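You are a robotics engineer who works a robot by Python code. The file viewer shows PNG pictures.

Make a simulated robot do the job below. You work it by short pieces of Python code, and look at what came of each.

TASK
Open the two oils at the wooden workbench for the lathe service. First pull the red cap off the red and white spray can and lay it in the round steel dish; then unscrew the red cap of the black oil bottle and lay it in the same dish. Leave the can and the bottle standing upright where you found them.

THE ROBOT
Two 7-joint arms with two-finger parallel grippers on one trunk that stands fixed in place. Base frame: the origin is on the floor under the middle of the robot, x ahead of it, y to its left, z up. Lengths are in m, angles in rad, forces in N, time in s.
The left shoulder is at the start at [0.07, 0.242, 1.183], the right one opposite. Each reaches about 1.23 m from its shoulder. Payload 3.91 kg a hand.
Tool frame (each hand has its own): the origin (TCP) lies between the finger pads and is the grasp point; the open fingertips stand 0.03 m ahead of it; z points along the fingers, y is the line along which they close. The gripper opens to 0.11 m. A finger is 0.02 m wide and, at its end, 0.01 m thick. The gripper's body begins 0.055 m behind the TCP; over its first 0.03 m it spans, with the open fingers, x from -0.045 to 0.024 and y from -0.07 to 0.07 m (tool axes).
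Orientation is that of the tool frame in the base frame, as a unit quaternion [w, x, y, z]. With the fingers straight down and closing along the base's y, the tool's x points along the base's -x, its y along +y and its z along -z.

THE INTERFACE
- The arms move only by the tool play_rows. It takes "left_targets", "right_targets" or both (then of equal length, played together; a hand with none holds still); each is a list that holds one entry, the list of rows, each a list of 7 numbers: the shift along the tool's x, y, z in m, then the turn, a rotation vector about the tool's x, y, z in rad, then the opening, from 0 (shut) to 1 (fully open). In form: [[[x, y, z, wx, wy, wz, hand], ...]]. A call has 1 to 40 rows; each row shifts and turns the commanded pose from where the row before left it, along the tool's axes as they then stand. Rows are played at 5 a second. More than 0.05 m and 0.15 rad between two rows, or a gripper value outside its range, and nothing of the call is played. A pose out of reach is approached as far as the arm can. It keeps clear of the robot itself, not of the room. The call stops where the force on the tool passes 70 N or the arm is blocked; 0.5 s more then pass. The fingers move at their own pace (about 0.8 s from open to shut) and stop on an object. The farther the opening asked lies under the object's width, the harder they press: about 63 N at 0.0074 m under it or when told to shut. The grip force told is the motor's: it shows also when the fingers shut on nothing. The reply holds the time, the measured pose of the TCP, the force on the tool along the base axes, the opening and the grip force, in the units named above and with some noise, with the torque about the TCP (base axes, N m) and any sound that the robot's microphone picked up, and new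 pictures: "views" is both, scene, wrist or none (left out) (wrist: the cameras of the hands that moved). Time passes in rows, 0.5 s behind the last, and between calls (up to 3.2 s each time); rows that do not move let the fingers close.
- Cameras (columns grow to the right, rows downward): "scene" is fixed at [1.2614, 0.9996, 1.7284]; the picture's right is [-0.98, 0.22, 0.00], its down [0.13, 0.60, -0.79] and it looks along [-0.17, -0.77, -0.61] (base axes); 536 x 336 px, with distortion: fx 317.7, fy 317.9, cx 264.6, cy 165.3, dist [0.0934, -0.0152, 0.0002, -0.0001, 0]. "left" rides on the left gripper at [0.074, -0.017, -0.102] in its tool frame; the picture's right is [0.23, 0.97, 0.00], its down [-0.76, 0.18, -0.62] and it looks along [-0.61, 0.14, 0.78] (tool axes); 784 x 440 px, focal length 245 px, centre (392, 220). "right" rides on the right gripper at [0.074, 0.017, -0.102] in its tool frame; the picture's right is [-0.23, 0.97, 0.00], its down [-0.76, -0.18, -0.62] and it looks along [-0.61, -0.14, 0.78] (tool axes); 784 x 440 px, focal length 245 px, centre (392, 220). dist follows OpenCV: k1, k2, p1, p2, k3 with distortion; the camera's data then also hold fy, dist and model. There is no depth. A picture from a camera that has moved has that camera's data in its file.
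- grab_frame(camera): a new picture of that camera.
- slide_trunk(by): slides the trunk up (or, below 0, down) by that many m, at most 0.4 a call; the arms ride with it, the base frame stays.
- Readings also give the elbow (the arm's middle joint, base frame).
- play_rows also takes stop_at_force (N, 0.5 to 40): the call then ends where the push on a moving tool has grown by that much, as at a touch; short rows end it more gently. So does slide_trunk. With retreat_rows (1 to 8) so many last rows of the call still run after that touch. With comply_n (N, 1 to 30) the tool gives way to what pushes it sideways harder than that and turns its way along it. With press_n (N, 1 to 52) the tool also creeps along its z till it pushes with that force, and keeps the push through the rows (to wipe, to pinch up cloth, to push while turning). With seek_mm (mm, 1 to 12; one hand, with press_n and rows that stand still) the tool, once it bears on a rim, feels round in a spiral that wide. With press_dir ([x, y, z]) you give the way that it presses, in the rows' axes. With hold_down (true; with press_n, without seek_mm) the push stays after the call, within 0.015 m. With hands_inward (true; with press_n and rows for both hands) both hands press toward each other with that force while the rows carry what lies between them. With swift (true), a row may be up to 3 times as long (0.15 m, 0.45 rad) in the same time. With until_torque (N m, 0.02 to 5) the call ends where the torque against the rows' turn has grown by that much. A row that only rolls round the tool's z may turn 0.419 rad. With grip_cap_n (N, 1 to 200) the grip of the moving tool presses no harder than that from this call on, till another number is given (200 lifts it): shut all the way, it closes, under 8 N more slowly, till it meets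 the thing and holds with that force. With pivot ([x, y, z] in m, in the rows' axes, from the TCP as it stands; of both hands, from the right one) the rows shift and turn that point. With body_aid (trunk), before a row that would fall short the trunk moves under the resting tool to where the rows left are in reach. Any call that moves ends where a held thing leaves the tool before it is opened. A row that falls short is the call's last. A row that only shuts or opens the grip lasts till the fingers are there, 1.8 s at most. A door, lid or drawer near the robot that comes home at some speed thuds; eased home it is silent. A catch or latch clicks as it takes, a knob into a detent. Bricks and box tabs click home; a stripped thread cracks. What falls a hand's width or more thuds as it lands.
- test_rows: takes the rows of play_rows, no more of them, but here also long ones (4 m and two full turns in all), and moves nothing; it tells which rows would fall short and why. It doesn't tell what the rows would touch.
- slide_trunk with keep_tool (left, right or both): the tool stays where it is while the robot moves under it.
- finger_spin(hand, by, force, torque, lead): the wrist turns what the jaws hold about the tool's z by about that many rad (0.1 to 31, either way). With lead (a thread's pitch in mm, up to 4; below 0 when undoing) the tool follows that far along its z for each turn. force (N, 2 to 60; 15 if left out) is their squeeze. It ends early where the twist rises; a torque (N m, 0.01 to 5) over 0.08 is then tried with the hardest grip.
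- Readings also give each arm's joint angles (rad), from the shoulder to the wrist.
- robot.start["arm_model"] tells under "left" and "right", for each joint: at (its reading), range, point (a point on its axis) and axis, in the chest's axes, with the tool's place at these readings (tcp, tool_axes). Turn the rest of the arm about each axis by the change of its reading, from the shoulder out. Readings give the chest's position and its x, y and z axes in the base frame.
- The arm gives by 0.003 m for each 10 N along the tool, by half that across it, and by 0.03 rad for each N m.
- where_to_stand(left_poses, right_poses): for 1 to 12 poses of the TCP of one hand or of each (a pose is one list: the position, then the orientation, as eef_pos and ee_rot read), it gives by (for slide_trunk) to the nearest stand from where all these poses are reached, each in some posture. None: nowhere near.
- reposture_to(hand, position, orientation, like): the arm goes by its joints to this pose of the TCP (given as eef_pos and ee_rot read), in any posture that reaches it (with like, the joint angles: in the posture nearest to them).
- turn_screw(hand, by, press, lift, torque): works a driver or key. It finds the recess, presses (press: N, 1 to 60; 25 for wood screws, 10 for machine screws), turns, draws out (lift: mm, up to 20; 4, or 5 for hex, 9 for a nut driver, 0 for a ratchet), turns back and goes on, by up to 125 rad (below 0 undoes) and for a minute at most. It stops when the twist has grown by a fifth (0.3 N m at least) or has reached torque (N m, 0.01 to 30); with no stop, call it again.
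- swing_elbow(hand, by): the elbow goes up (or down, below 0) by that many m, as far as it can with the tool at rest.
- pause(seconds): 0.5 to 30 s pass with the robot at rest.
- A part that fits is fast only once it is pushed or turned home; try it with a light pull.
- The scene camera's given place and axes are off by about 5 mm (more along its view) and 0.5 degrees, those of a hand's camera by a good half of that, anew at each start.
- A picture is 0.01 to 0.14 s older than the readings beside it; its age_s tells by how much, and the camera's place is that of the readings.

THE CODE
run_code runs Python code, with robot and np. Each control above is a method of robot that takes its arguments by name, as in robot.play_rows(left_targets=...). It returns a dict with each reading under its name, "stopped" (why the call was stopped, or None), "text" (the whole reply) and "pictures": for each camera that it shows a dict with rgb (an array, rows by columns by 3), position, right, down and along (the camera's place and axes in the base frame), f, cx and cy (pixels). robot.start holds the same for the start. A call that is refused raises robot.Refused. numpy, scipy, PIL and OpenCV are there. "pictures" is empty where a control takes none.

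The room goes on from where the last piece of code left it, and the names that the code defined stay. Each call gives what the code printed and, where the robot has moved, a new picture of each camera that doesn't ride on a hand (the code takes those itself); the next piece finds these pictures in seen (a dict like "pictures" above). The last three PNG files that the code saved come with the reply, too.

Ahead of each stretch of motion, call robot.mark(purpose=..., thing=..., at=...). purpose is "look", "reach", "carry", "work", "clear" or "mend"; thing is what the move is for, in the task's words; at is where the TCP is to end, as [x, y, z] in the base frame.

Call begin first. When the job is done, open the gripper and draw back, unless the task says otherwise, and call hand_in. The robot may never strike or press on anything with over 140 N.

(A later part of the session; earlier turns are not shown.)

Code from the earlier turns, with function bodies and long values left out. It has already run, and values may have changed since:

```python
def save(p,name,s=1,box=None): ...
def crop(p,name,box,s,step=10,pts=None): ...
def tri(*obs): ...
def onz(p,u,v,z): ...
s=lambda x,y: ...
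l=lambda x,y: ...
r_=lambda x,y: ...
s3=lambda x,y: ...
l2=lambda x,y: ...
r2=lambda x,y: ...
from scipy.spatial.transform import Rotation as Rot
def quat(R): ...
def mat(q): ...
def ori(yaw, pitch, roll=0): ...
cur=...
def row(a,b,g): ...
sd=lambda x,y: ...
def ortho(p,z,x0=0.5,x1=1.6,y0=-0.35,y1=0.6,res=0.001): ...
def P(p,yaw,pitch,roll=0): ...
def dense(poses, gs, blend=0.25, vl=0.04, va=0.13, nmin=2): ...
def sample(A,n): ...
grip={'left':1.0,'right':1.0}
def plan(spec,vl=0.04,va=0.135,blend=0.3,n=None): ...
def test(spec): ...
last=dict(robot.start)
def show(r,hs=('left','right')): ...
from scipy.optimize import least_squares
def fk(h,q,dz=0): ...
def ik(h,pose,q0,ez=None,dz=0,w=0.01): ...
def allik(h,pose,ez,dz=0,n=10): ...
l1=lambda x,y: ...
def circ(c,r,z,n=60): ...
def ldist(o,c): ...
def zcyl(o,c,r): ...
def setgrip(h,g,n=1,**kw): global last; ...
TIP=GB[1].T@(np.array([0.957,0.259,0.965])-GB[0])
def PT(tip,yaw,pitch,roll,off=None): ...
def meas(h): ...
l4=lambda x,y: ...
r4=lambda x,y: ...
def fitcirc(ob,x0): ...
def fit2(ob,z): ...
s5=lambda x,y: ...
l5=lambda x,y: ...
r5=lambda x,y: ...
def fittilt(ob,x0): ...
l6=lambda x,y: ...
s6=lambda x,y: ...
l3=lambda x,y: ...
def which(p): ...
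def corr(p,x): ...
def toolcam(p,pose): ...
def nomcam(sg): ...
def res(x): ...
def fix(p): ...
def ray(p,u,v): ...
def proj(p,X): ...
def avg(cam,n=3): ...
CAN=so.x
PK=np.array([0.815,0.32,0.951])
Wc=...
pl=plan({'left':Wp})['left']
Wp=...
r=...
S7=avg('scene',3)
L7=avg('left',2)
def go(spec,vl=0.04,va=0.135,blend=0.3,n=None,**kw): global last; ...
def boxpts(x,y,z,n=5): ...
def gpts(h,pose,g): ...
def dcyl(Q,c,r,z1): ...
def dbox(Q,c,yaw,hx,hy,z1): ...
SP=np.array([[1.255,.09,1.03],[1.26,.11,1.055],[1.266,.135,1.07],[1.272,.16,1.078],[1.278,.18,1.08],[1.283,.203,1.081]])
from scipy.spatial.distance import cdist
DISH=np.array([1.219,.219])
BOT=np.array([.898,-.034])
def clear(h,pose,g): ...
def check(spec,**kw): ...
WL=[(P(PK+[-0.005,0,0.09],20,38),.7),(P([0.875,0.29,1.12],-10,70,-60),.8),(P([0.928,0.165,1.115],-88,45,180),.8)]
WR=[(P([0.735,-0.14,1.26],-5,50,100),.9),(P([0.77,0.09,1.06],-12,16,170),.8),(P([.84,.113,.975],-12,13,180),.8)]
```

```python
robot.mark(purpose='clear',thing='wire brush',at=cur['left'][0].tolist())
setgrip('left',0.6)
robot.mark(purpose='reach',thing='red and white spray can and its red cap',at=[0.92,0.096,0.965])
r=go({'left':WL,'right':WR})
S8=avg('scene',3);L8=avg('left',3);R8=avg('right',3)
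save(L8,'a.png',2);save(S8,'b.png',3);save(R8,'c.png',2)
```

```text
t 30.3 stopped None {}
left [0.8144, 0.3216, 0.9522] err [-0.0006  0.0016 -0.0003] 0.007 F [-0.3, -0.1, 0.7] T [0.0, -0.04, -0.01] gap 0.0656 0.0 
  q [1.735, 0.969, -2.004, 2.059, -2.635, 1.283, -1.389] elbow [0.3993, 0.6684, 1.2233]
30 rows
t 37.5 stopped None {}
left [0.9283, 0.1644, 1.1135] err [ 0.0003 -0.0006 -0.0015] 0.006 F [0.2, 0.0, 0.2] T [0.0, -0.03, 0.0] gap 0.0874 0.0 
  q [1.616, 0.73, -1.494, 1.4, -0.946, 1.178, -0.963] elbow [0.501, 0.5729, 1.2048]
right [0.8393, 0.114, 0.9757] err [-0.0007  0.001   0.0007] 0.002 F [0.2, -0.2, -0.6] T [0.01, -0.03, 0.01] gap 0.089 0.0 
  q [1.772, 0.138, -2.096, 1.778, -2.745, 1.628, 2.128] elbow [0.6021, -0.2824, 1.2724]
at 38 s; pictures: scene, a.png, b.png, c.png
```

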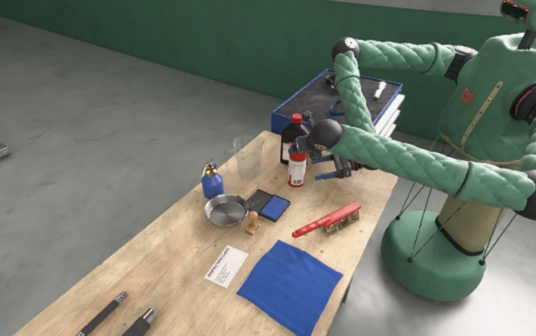

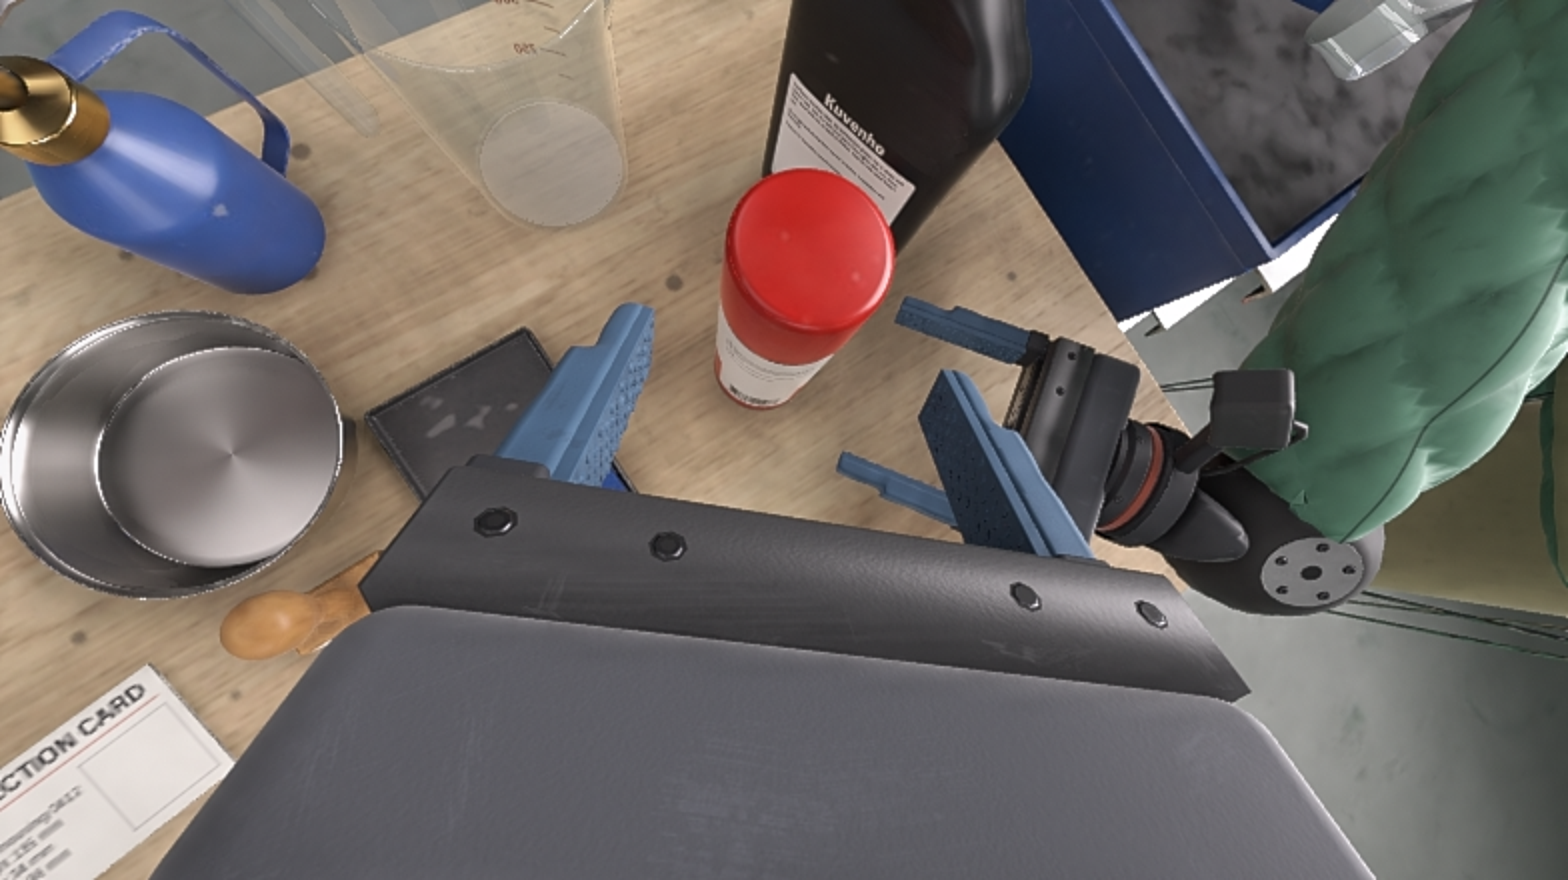

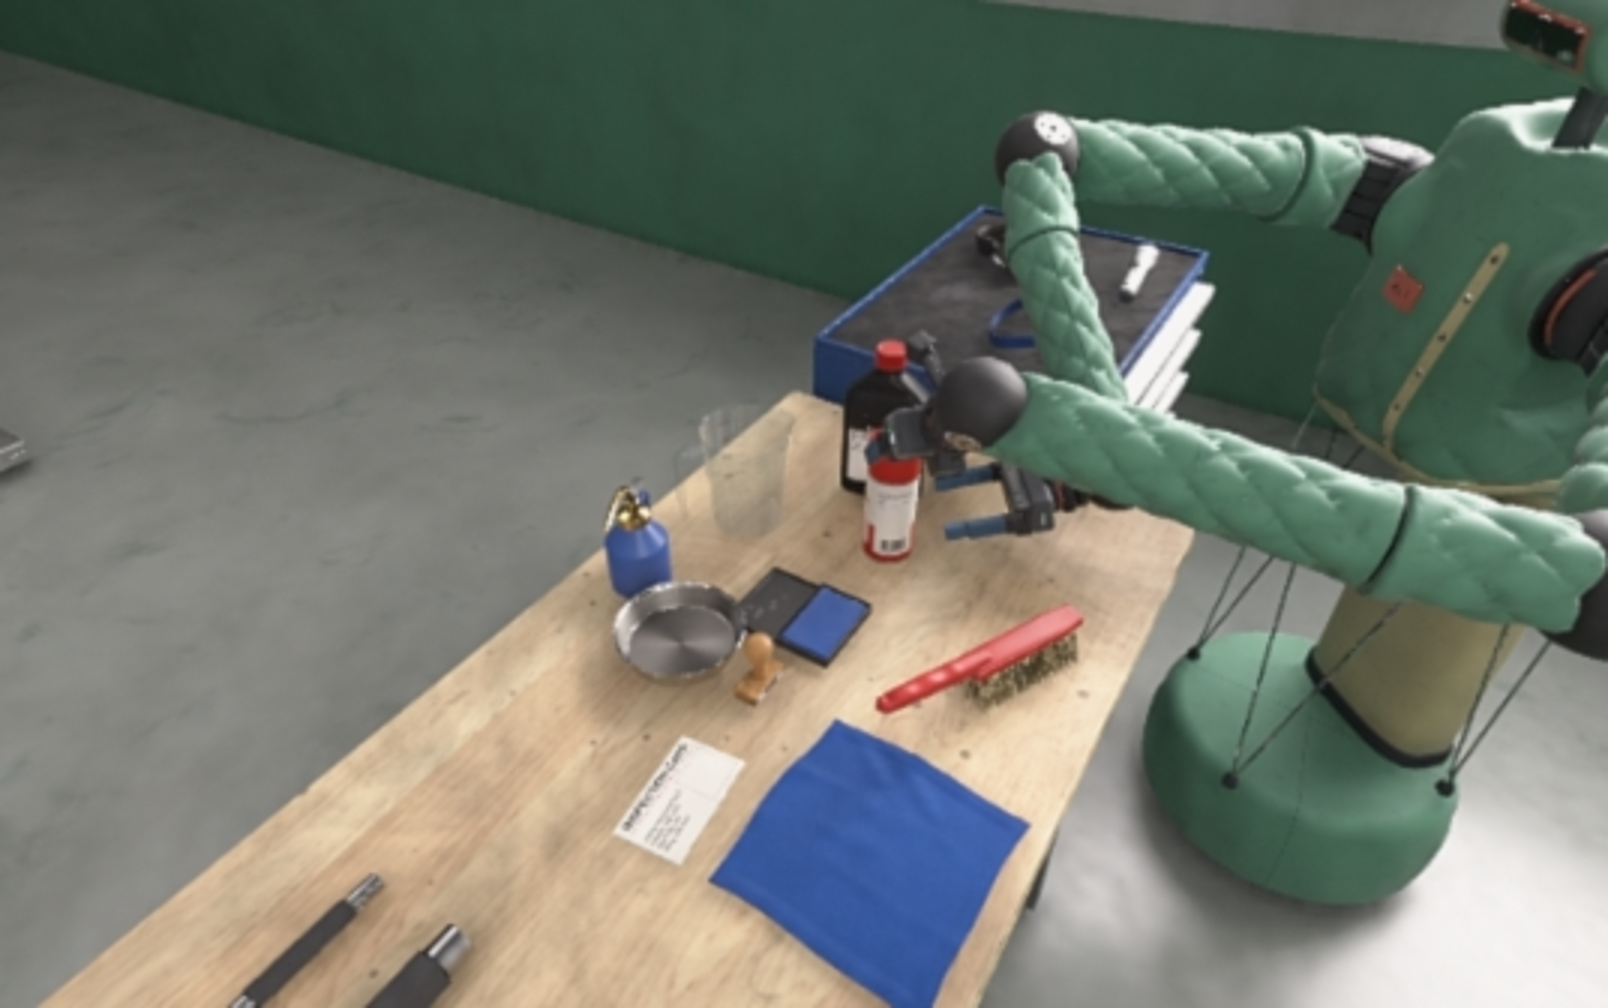

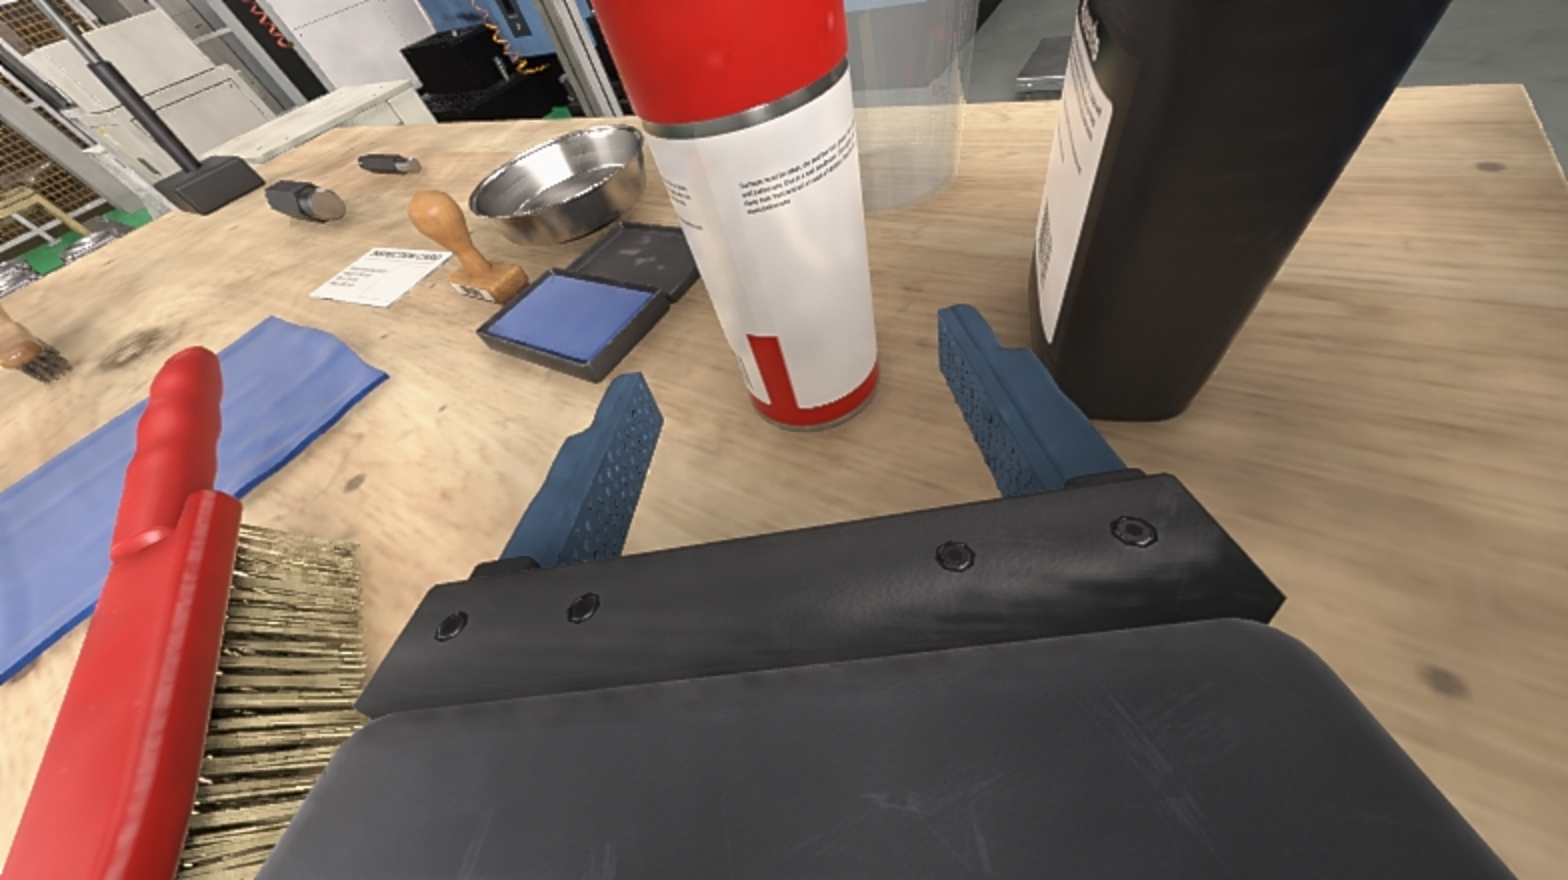

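```python
l8=lambda x,y:(L8,x/2-.5,y/2-.5);r8=lambda x,y:(R8,x/2-.5,y/2-.5)
ob=[r8(655,160),r8(745,380),r8(853,100),r8(877,350),l8(719,320),l8(716,365),l8(833,358),l8(800,392),l1(503,140),l1(645,190),l3(420,480),l3(585,480)]
so=least_squares(lambda x:[ldist(o,x[:2])-x[2] for o in ob],[.93,.088,.028]);print('can',so.x,so.fun.round(4));CAN=so.x
print([ldist(o,CAN[:2]) for o in [r8(593,3),r8(843,3),r8(637,115),r8(848,55)]])
print('cap bottom',zcyl(r8(750,110),CAN,CAN[2]),zcyl(l8(780,364),CAN,CAN[2]),'base',zcyl(r8(815,430),CAN,CAN[2]))
for z in (1.068,1.072,1.076): print(z,fit2([l8(*p) for p in [(810,168),(750,188),(727,240),(755,305),(815,330),(875,305),(894,255),(870,200)]],z))
print('dish',tri(l8(233,455),s3(676,643)),fitcirc([l8(*p) for p in [(175,311),(345,430),(150,598),(2,470),(60,352),(290,345),(280,555)]]+[r8(*p) for p in [(469,203),(520,153),(610,125),(500,218),(580,196)]],[1.22,.22,.94,.074]))
print('stamp',tri(l8(262,625),r8(435,217)))
print('right fingertip',proj(L8,meas('right')[0]+meas('right')[1]@[0.01,-0.0445,0.03])*2+1,proj(L8,meas('right')[0]+meas('right')[1]@[0.01,0.0445,0.03])*2+1)
print('bottle',[onz(*r8(*p),0.9) for p in [(1090,418),(1130,421),(1175,416),(1032,335)]])
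```

```text
can [0.92743706 0.09375724 0.03223214] [-0.0008 -0.0011  0.0008  0.0004  0.0008  0.0004 -0.0001  0.     -0.0008
  0.0005 -0.001   0.0007]
[np.float64(0.03106626203227842), np.float64(0.032943995012284316), np.float64(0.03139084037783048), np.float64(0.03289061521577023)]
cap bottom [0.8953 0.0964 1.0293] [0.9279 0.126  1.0252] base [0.8963 0.1021 0.9006]
1.068 (array([0.9286, 0.0923, 0.0314]), np.float64(0.0005))
1.072 (array([0.9291, 0.0945, 0.0307]), np.float64(0.0005))
1.076 (array([0.9295, 0.0967, 0.0299]), np.float64(0.0005))
dish (array([1.2224, 0.2169, 0.9069]), [0.0028, 0.0028]) (array([1.2133, 0.2175, 0.9427, 0.0747]), array([-0.0008, -0.0001, -0.0016, -0.0017,  0.    , -0.0022, -0.0025,
       -0.0008,  0.0046, -0.0005,  0.0009,  0.0047]))
stamp (array([1.1417, 0.291 , 0.9593]), [0.0015, 0.0015])
right fingertip [[845.00274423 448.26532629]] [[901.16645175 307.10031323]]
bottle [array([ 0.8545, -0.0018,  0.9   ]), array([ 0.8473, -0.0133,  0.9   ]), array([ 0.8428, -0.0283,  0.9   ]), array([ 0.9071, -0.0092,  0.9   ])]
at 38 s; pictures: none, as the robot has not moved
```

```python
CAN=np.array([0.928,0.094,0.032]);CO=np.array([0,0,0.008])
WL=[(PT([0.9285,0.094,1.057],-88,45,180,CO),.76)]
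WR=[(PT([0.928,0.0935,0.963],-12,13,180,CO),.76)]
check({'left':WL,'right':WR},vl=0.02)
```

```text
left 6 {'can': (0.009, 4), 'bottle': (0.054, 5), 'bcap': (0.084, 5), 'jug': (0.072, 5), 'stamp': (0.194, 3), 'spout': (0.263, 5), 'oiler': (0.231, 5), 'rim': (0.205, 5), 'table': (0.135, 5)}
right 6 {'can': (0.01, 4), 'bottle': (0.023, 5), 'bcap': (0.049, 5), 'jug': (0.094, 5), 'stamp': (0.215, 5), 'spout': (0.3, 5), 'oiler': (0.257, 5), 'rim': (0.197, 5), 'table': (0.033, 5)}
hands 0.013 5
every row is in reach
at 38 s; pictures: scene
```

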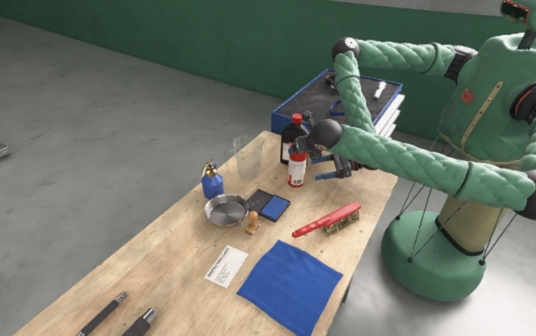

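```python
WR=[(PT([0.928,0.0935,0.963],-12,13,180,np.array([0,0,.011])),.76)]
robot.mark(purpose='reach',thing='red and white spray can and its red cap',at=WR[0][0][0].tolist())
r=go({'left':WL,'right':WR},vl=0.02)
if not r['stopped'] and max(np.linalg.norm(r['left_force']),np.linalg.norm(r['right_force']))<4:
    setgrip('right',0)
    setgrip('left',0,grip_cap_n=40)
S9=avg('scene',3);L9=avg('left',3);R9=avg('right',3)
save(L9,'a.png',2);crop(S9,'b.png',(240,90,400,220),7);save(R9,'c.png',2)
```

```text
6 rows
t 40.2 stopped None {}
left [0.9261, 0.1011, 1.0613] err [-0.0022  0.0014 -0.0014] 0.007 F [0.3, 0.3, 0.3] T [0.01, -0.01, 0.01] gap 0.0846 0.0 
  q [1.58, 0.665, -1.536, 1.419, -0.977, 1.073, -0.934] elbow [0.5177, 0.5467, 1.1876]
right [0.9149, 0.0972, 0.9673] err [-0.0026  0.0015  0.0018] 0.005 F [0.1, 0.3, 0.0] T [0.03, -0.01, -0.02] gap 0.083 0.0 
  q [1.756, 0.143, -2.119, 1.623, -2.761, 1.48, 2.087] elbow [0.6043, -0.2872, 1.2613]
t 41.1 stopped None {}
right [0.9158, 0.0973, 0.9653] err [-0.0017  0.0016 -0.0002] 0.006 F [0.1, -0.7, -0.9] T [-0.09, -0.02, -0.01] gap 0.0648 63.0 
  q [1.756, 0.143, -2.119, 1.623, -2.759, 1.482, 2.086] elbow [0.6043, -0.2872, 1.2613]
t 42.3 stopped None {}
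left [0.9281, 0.1012, 1.0608] err [-0.0002  0.0015 -0.0019] 0.003 F [0.9, 0.5, 1.3] T [-0.04, 0.0, 0.0] gap 0.0649 35.1 
  q [1.58, 0.663, -1.534, 1.417, -0.977, 1.077, -0.934] elbow [0.5187, 0.5431, 1.1862]
at 42 s; pictures: scene, a.png, b.png, c.png
```

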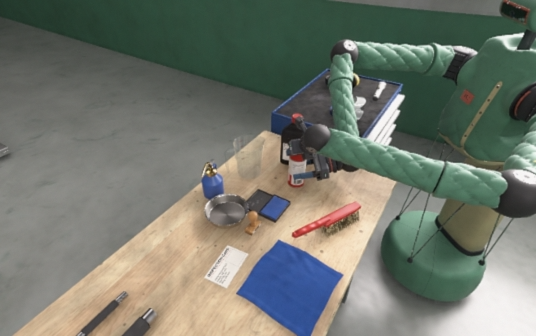

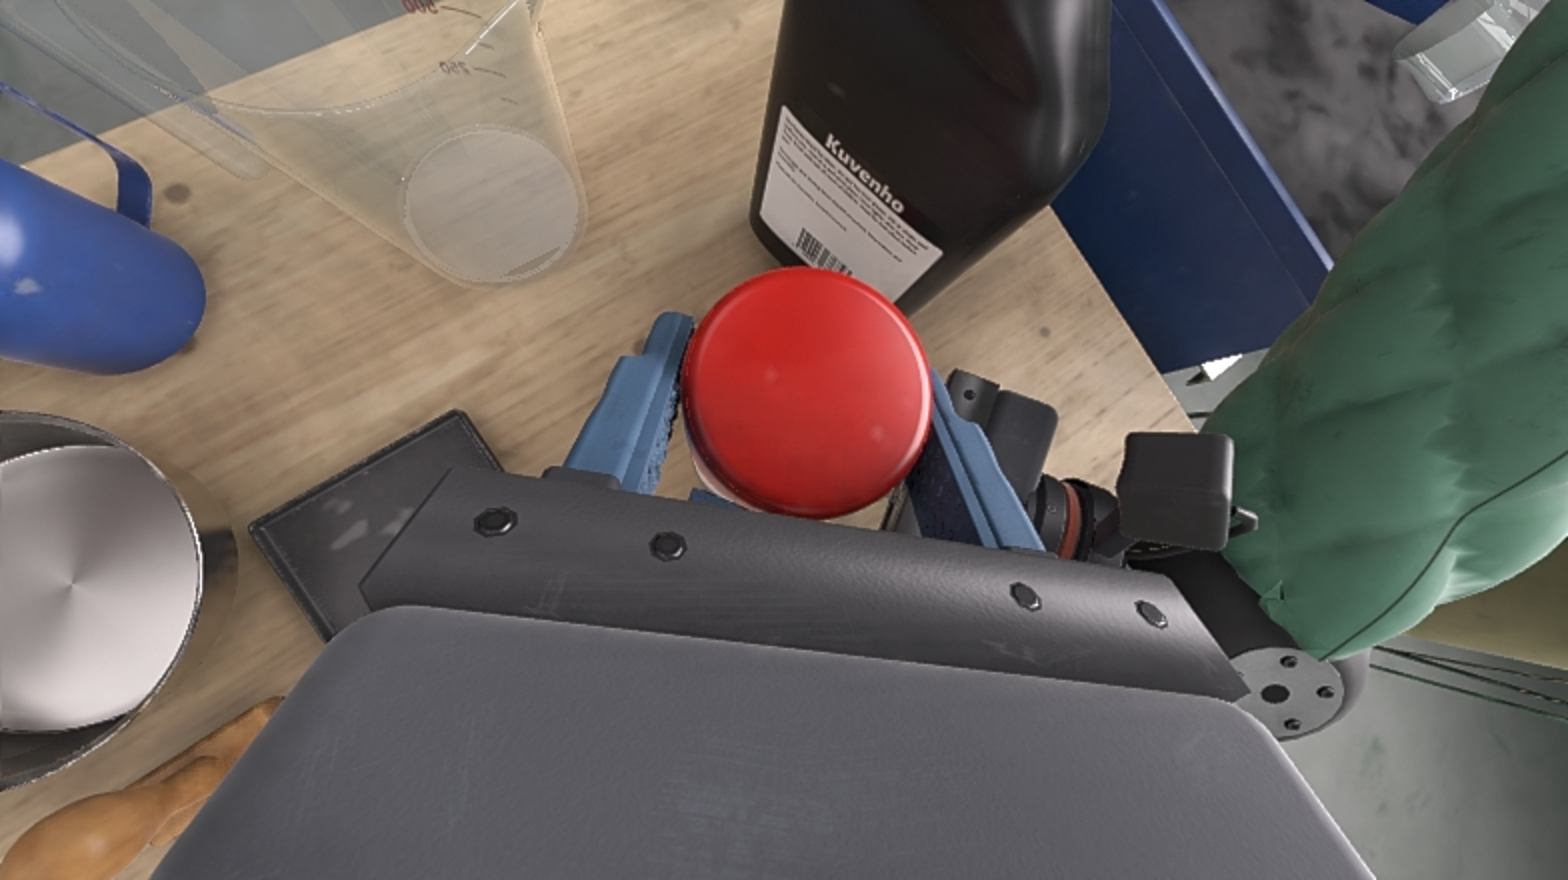

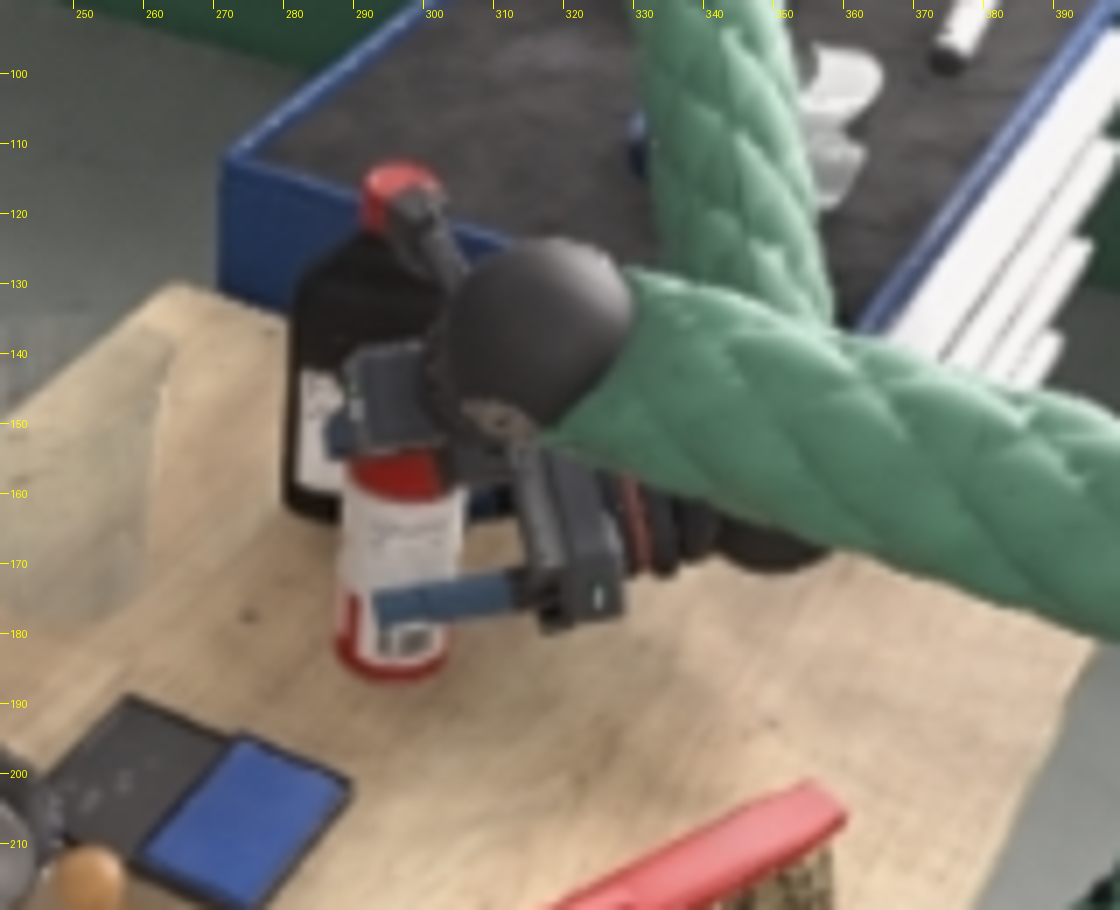

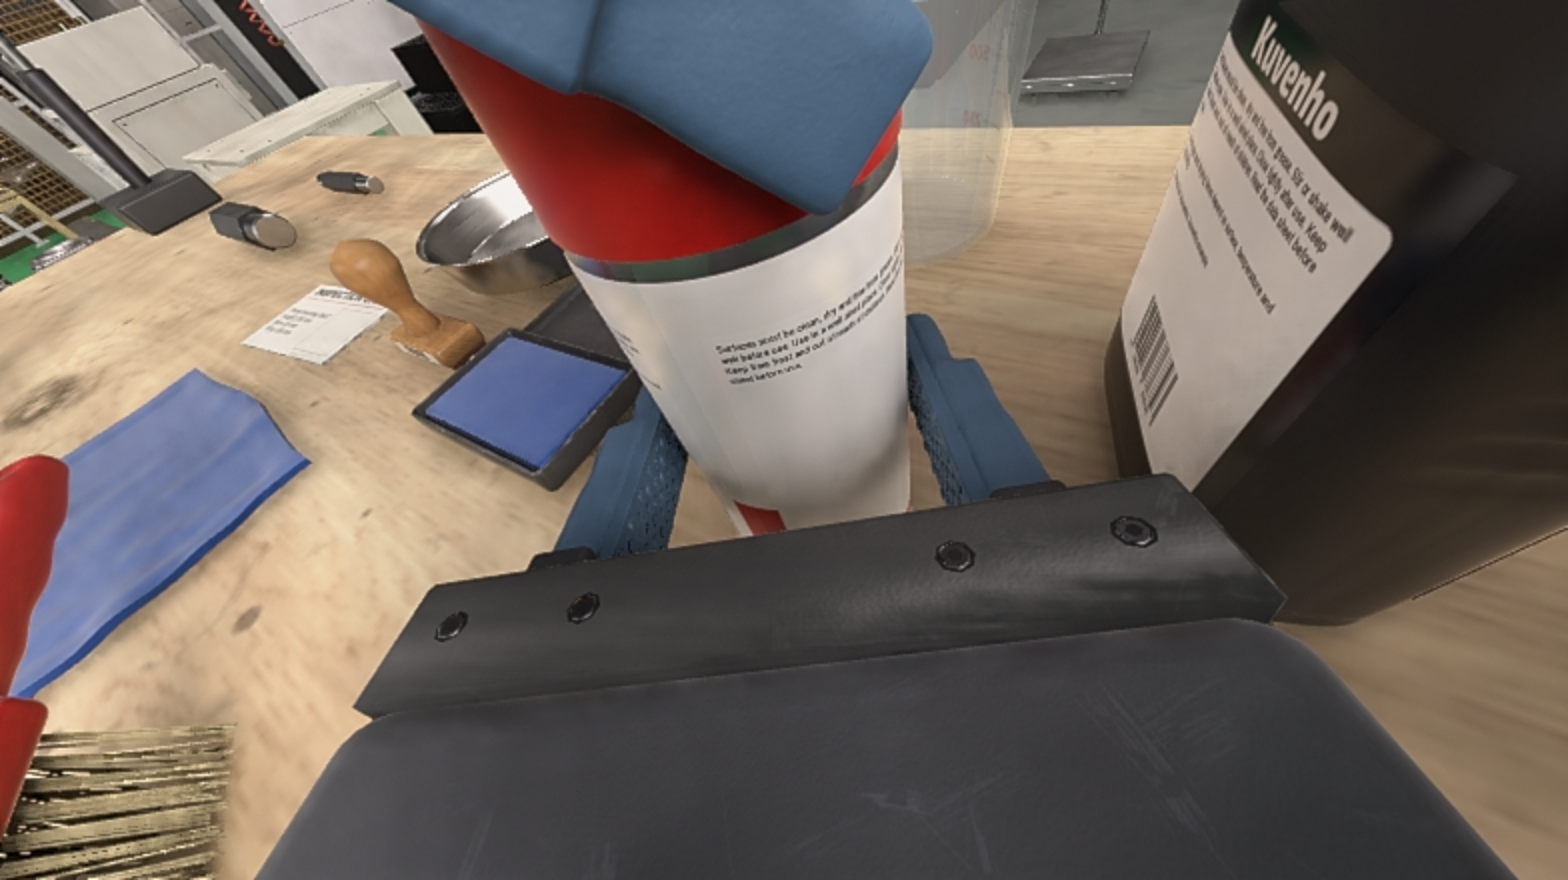

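```python
CG=meas('left');p0,R0_=cur['left']
robot.mark(purpose='work',thing='red cap of the spray can',at=(p0+[0,0,0.058]).tolist())
r=go({'left':[((p0+[0,0,0.058],R0_),0)]},vl=0.005)
print(r['text'])
S9=avg('scene',3);L10=avg('left',3);R9=avg('right',3)
save(L10,'a.png',2);crop(S9,'b.png',(240,90,400,220),7);save(R9,'c.png',2)
```

```text
14 rows
t 45.4 stopped None {'heard': 'pop'}
left [0.9253, 0.0997, 1.1202] err [-0.003   0.     -0.0005] 0.003 F [-0.1, -0.7, -0.1] T [-0.03, 0.02, 0.04] gap 0.0649 34.8 
  q [1.632, 0.656, -1.504, 1.405, -0.963, 1.134, -0.894] elbow [0.5207, 0.5419, 1.2101]
time_s: 45.4
left_eef_pos: [0.9253, 0.0997, 1.1202]
left_ee_rot: [0.265, 0.664, -0.643, 0.276]
left_force: [-0.1, -0.7, -0.1]
left_wrist_torque: [-0.03, 0.02, 0.04]
left_finger_gap: 0.0649
left_grasp_force: 34.8
left_joint angles: [1.632, 0.656, -1.504, 1.405, -0.963, 1.134, -0.894]
left_elbow: [0.5207, 0.5419, 1.2101]
right_eef_pos: [0.9158, 0.0972, 0.9654]
right_ee_rot: [0.068, 0.78, -0.082, 0.617]
right_force: [0.6, -1.0, 0.8]
right_wrist_torque: [-0.03, 0.1, 0.01]
right_finger_gap: 0.0648
right_grasp_force: 62.7
right_joint angles: [1.756, 0.143, -2.117, 1.623, -2.758, 1.478, 2.084]
right_elbow: [0.6043, -0.2872, 1.2613]
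left joints allow a turn about the tool's z of: [2.094, -4.538]
trunk travel left (down, up): [-0.628, 0.312]
chest position: [0.0136, 0.0036, 1.1796]
chest axes: [[0.9999, 0.0, -0.0117], [0.0, 1.0, -0.0024], [0.0117, 0.0024, 0.9999]]
heard: pop
at 45 s; pictures: scene, a.png, b.png, c.png
```

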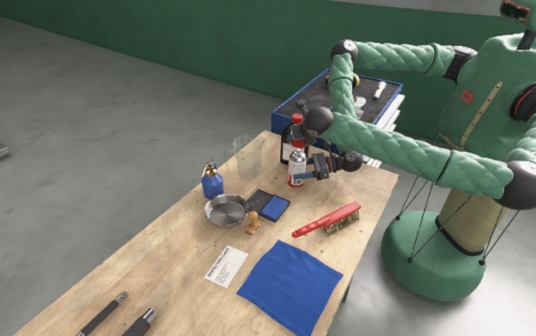

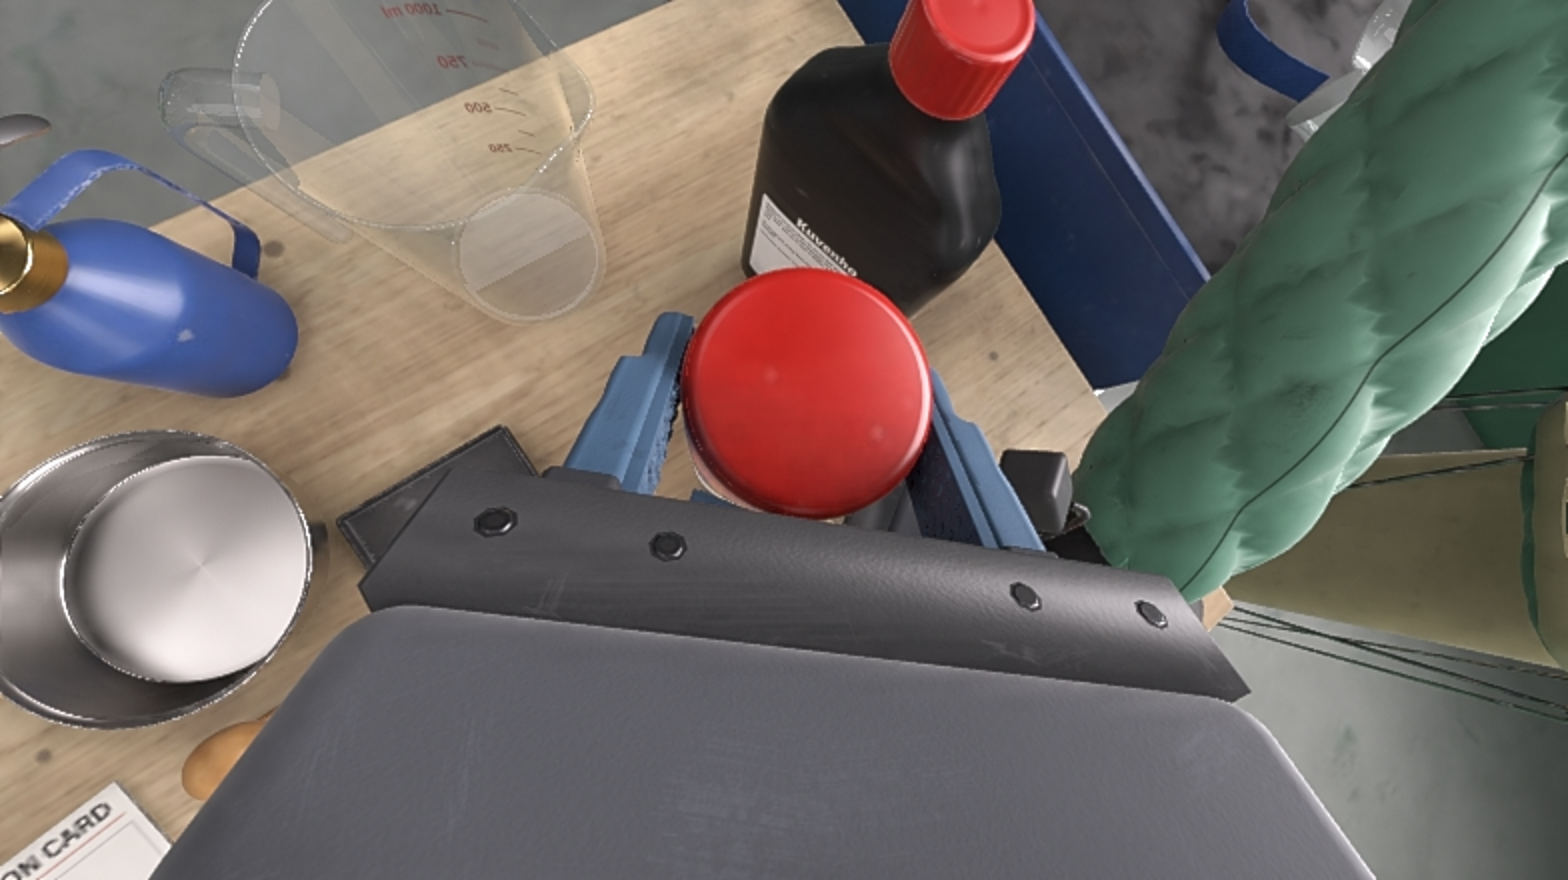

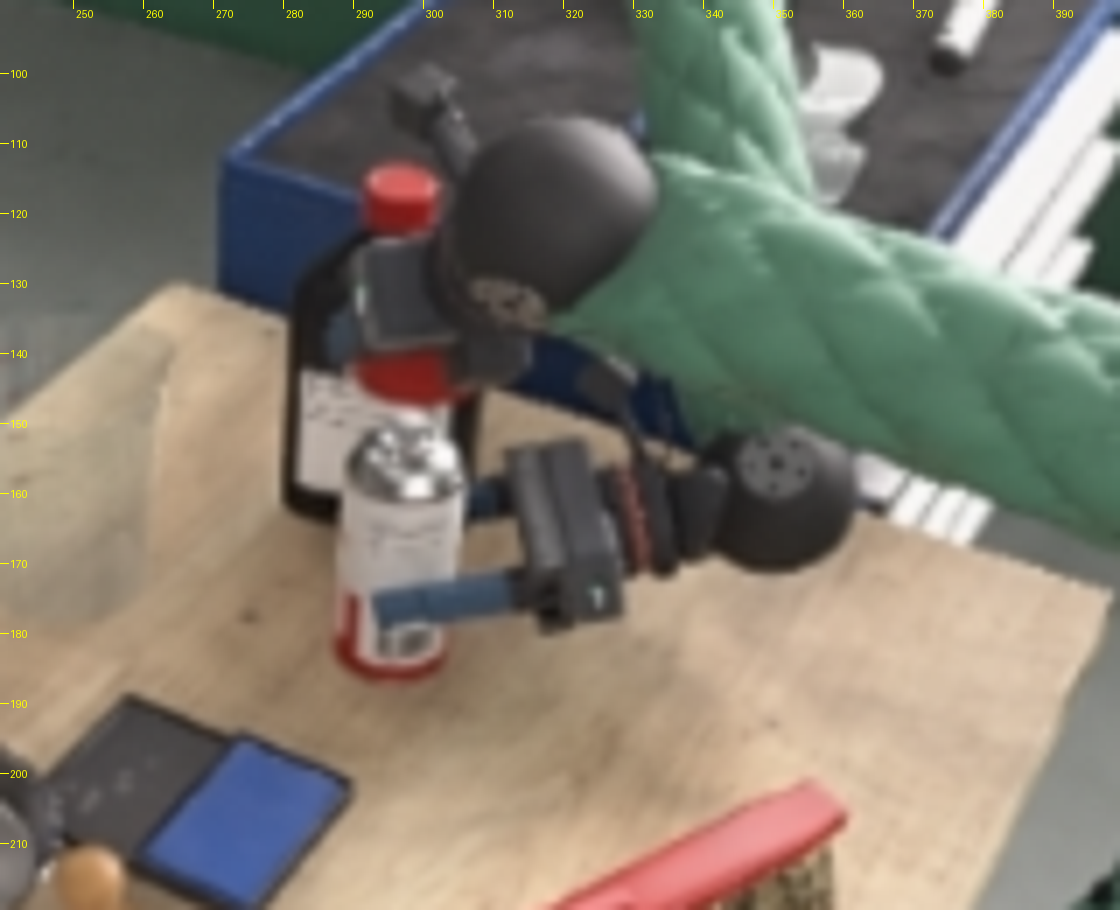

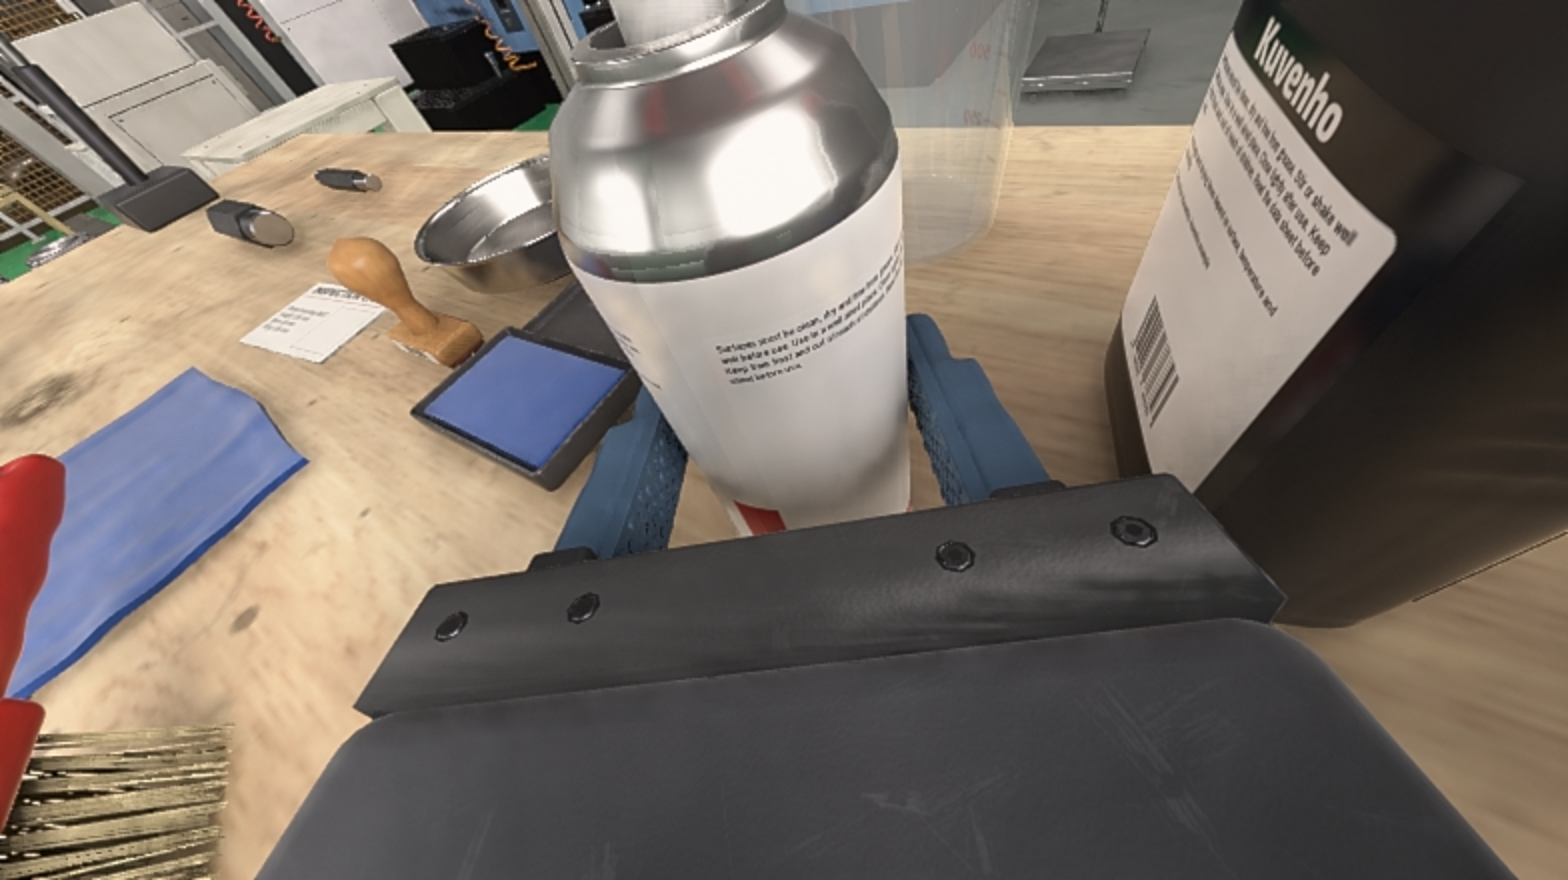

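```python
l10=lambda x,y:(L10,x/2-.5,y/2-.5);l9=lambda x,y:(L9,x/2-.5,y/2-.5);r9=lambda x,y:(R9,x/2-.5,y/2-.5)
print('dish',tri(l8(233,455),s6(608,592),l10(202,566),l9(72,587)))
print('label corners',tri(l9(783,106),r9(1229,35),l8(791,73)),tri(l9(943,253),r9(1397,235),l8(916,187),r8(1113,106)))
ob=[l10(890,55),l10(990,105),l(268,572),l(385,678),r_(715,380),r_(625,505),s(647,175),s(743,175),l1(165,625)]
so=least_squares(lambda x:[ldist(o,x[:2])-x[2] for o in ob],[.9,-.034,.02]);print('bcap',so.x,so.fun.round(4))
print(tri(l10(978,0),l(252,666),r_(743,460),s(696,146)),zcyl(l10(945,119),so.x,so.x[2]),zcyl(l1(60,642),so.x,so.x[2]))
CB=CG[1].T@(np.array([.928,.094,1.029])-CG[0]);print(CB)
DISH=np.array([1.219,.218]);yw=14;dv=np.array([np.cos(np.radians(yw)),np.sin(np.radians(yw))])
C1=DISH+0.015*dv
WL=[(PT([0.96,0.135,1.095],-70,45,180,CB),0),(PT([1.12,0.195,1.04],5,45,180,CB),0),(PT([1.205,0.214,0.975],yw,45,180,CB),0),(PT([*C1,0.945],yw,45,180,CB),0)]
WR=[(P([.81,.118,.975],-14,14,180),.76),(P([.785,.075,.985],-22,15,180),.76),(P([.797,.022,.995],-29,15,180),.76)]
grip['right']=.76
check({'left':WL,'right':WR})
grip['right']=0
print(clear('left',PT([*C1,0.909],yw,45,180,CB),.68))
test({'left':WL+[(PT([*C1,0.907],yw,45,180,CB),0)]})
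```

```text
dish (array([1.2183, 0.2189, 0.9085]), [0.0008, 0.0012, 0.0, 0.0015])
label corners (array([ 0.9486, -0.0308,  1.0085]), [0.0008, 0.0012, 0.0009]) (array([0.8732, 0.011 , 1.0094]), [0.0014, 0.0012, 0.0011, 0.0015])
bcap [ 0.89859059 -0.03309317  0.01957346] [-0.0018  0.0015 -0.0008 -0.0002 -0.0016  0.001   0.0012  0.0009 -0.0001]
(array([ 0.8984, -0.0341,  1.1233]), [0.0003, 0.001, 0.0012, 0.001]) [ 0.8947 -0.0139  1.1015] [ 0.8794 -0.0292  1.1029]
[-0.01735059  0.0003914   0.02760242]
left 18 {'can': (0.02, 0), 'bottle': (0.085, 0), 'bcap': (0.093, 0), 'jug': (0.065, 14), 'stamp': (0.011, 17), 'spout': (0.052, 17), 'oiler': (0.044, 17), 'rim': (0.044, 17), 'table': (0.05, 17)}
right 18 {'can': (0.009, 1), 'bottle': (0.026, 0), 'bcap': (0.05, 0), 'jug': (0.102, 0), 'stamp': (0.219, 0), 'spout': (0.307, 0), 'oiler': (0.264, 0), 'rim': (0.203, 0), 'table': (0.034, 0)}
hands 0.078 0
every row is in reach
{'can': np.float64(0.11051647594840079), 'bottle': np.float64(0.21224584623027445), 'bcap': np.float64(0.22815610741532602), 'jug': np.float64(0.07752896928356096), 'stamp': np.float64(0.006189225545717433), 'spout': np.float64(0.06017353227160199), 'oiler': np.float64(0.035382095585512245), 'rim': np.float64(0.010806862641451191), 'table': np.float64(0.013502311244672716)}
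every row is in reach
at 45 s; pictures: scene
```

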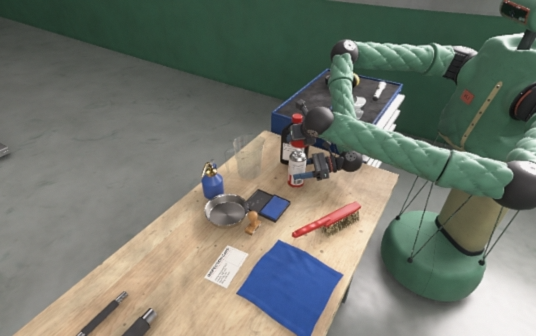

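```python
DISH=np.array([1.2183,.2187]);BOT=np.array([.8985,-.0337]);yw=22;dv=np.array([np.cos(np.radians(yw)),np.sin(np.radians(yw))])
C1=DISH+0.015*dv
WL=[(PT([0.96,0.135,1.095],-70,45,180,CB),0),(PT([1.12,0.19,1.045],10,45,180,CB),0),(PT([1.205,0.213,0.98],yw,45,180,CB),0),(PT([*C1,0.945],yw,45,180,CB),0)]
pr,Rr=cur['right']
WR=[((pr-0.10*np.array([np.cos(np.radians(-12)),np.sin(np.radians(-12)),-0.1]),Rr),.78),(P([.787,.075,.985],-22,15,180),.78),(P([.797,.0226,1.0],-29,15,180),.74)]
print(clear('left',PT([*C1,0.909],yw,45,180,CB),.68))
test({'left':WL+[(PT([*C1,0.907],yw,45,180,CB),0)]})
ok=clear('left',PT([*C1,0.909],yw,45,180,CB),.68)['stamp']>0.012
if ok:
    robot.mark(purpose='clear',thing='red and white spray can',at=pr.tolist())
    setgrip('right',.78)
    robot.mark(purpose='carry',thing='red cap of the spray can, to the round steel dish',at=PT([*C1,0.909],yw,45,180,CB)[0].tolist())
    r=go({'left':WL,'right':WR})
    S11=avg('scene',3);L11=avg('left',3);R11=avg('right',3)
    save(L11,'a.png',2);crop(S11,'b.png',(180,90,400,260),6);save(R11,'c.png',2)
```

```text
{'can': np.float64(0.10893941254796145), 'bottle': np.float64(0.2015751411234487), 'bcap': np.float64(0.21850558180940086), 'jug': np.float64(0.06697890782803345), 'stamp': np.float64(0.012979542476234882), 'spout': np.float64(0.06132087014428664), 'oiler': np.float64(0.03423288875509307), 'rim': np.float64(0.011042349142319427), 'table': np.float64(0.013502311244672716)}
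every row is in reach
t 46.2 stopped None {}
right [0.9158, 0.0974, 0.9653] err [-0.0017  0.0017 -0.0002] 0.006 F [0.7, -0.8, 0.0] T [-0.02, 0.0, -0.01] gap 0.0855 0.0 
  q [1.756, 0.141, -2.119, 1.623, -2.765, 1.484, 2.087] elbow [0.602, -0.2864, 1.2599]
19 rows
t 50.5 stopped None {}
left [1.2232, 0.2241, 0.979] err [-0.0021  0.0021  0.0022] 0.002 F [0.2, -1.2, 0.4] T [0.02, 0.0, 0.02] gap 0.0649 35.2 
  q [1.634, 0.176, -2.016, 0.565, -1.84, 0.864, 1.033] elbow [0.6071, 0.3043, 1.2002]
right [0.7944, 0.0231, 1.0017] err [-0.0026  0.0005  0.0017] 0.006 F [0.1, -0.1, -0.5] T [0.03, -0.02, 0.01] gap 0.0826 0.0 
  q [1.883, 0.182, -2.154, 1.901, -2.475, 1.838, 2.293] elbow [0.5895, -0.3104, 1.3296]
at 50 s; pictures: scene, a.png, b.png, c.png
```

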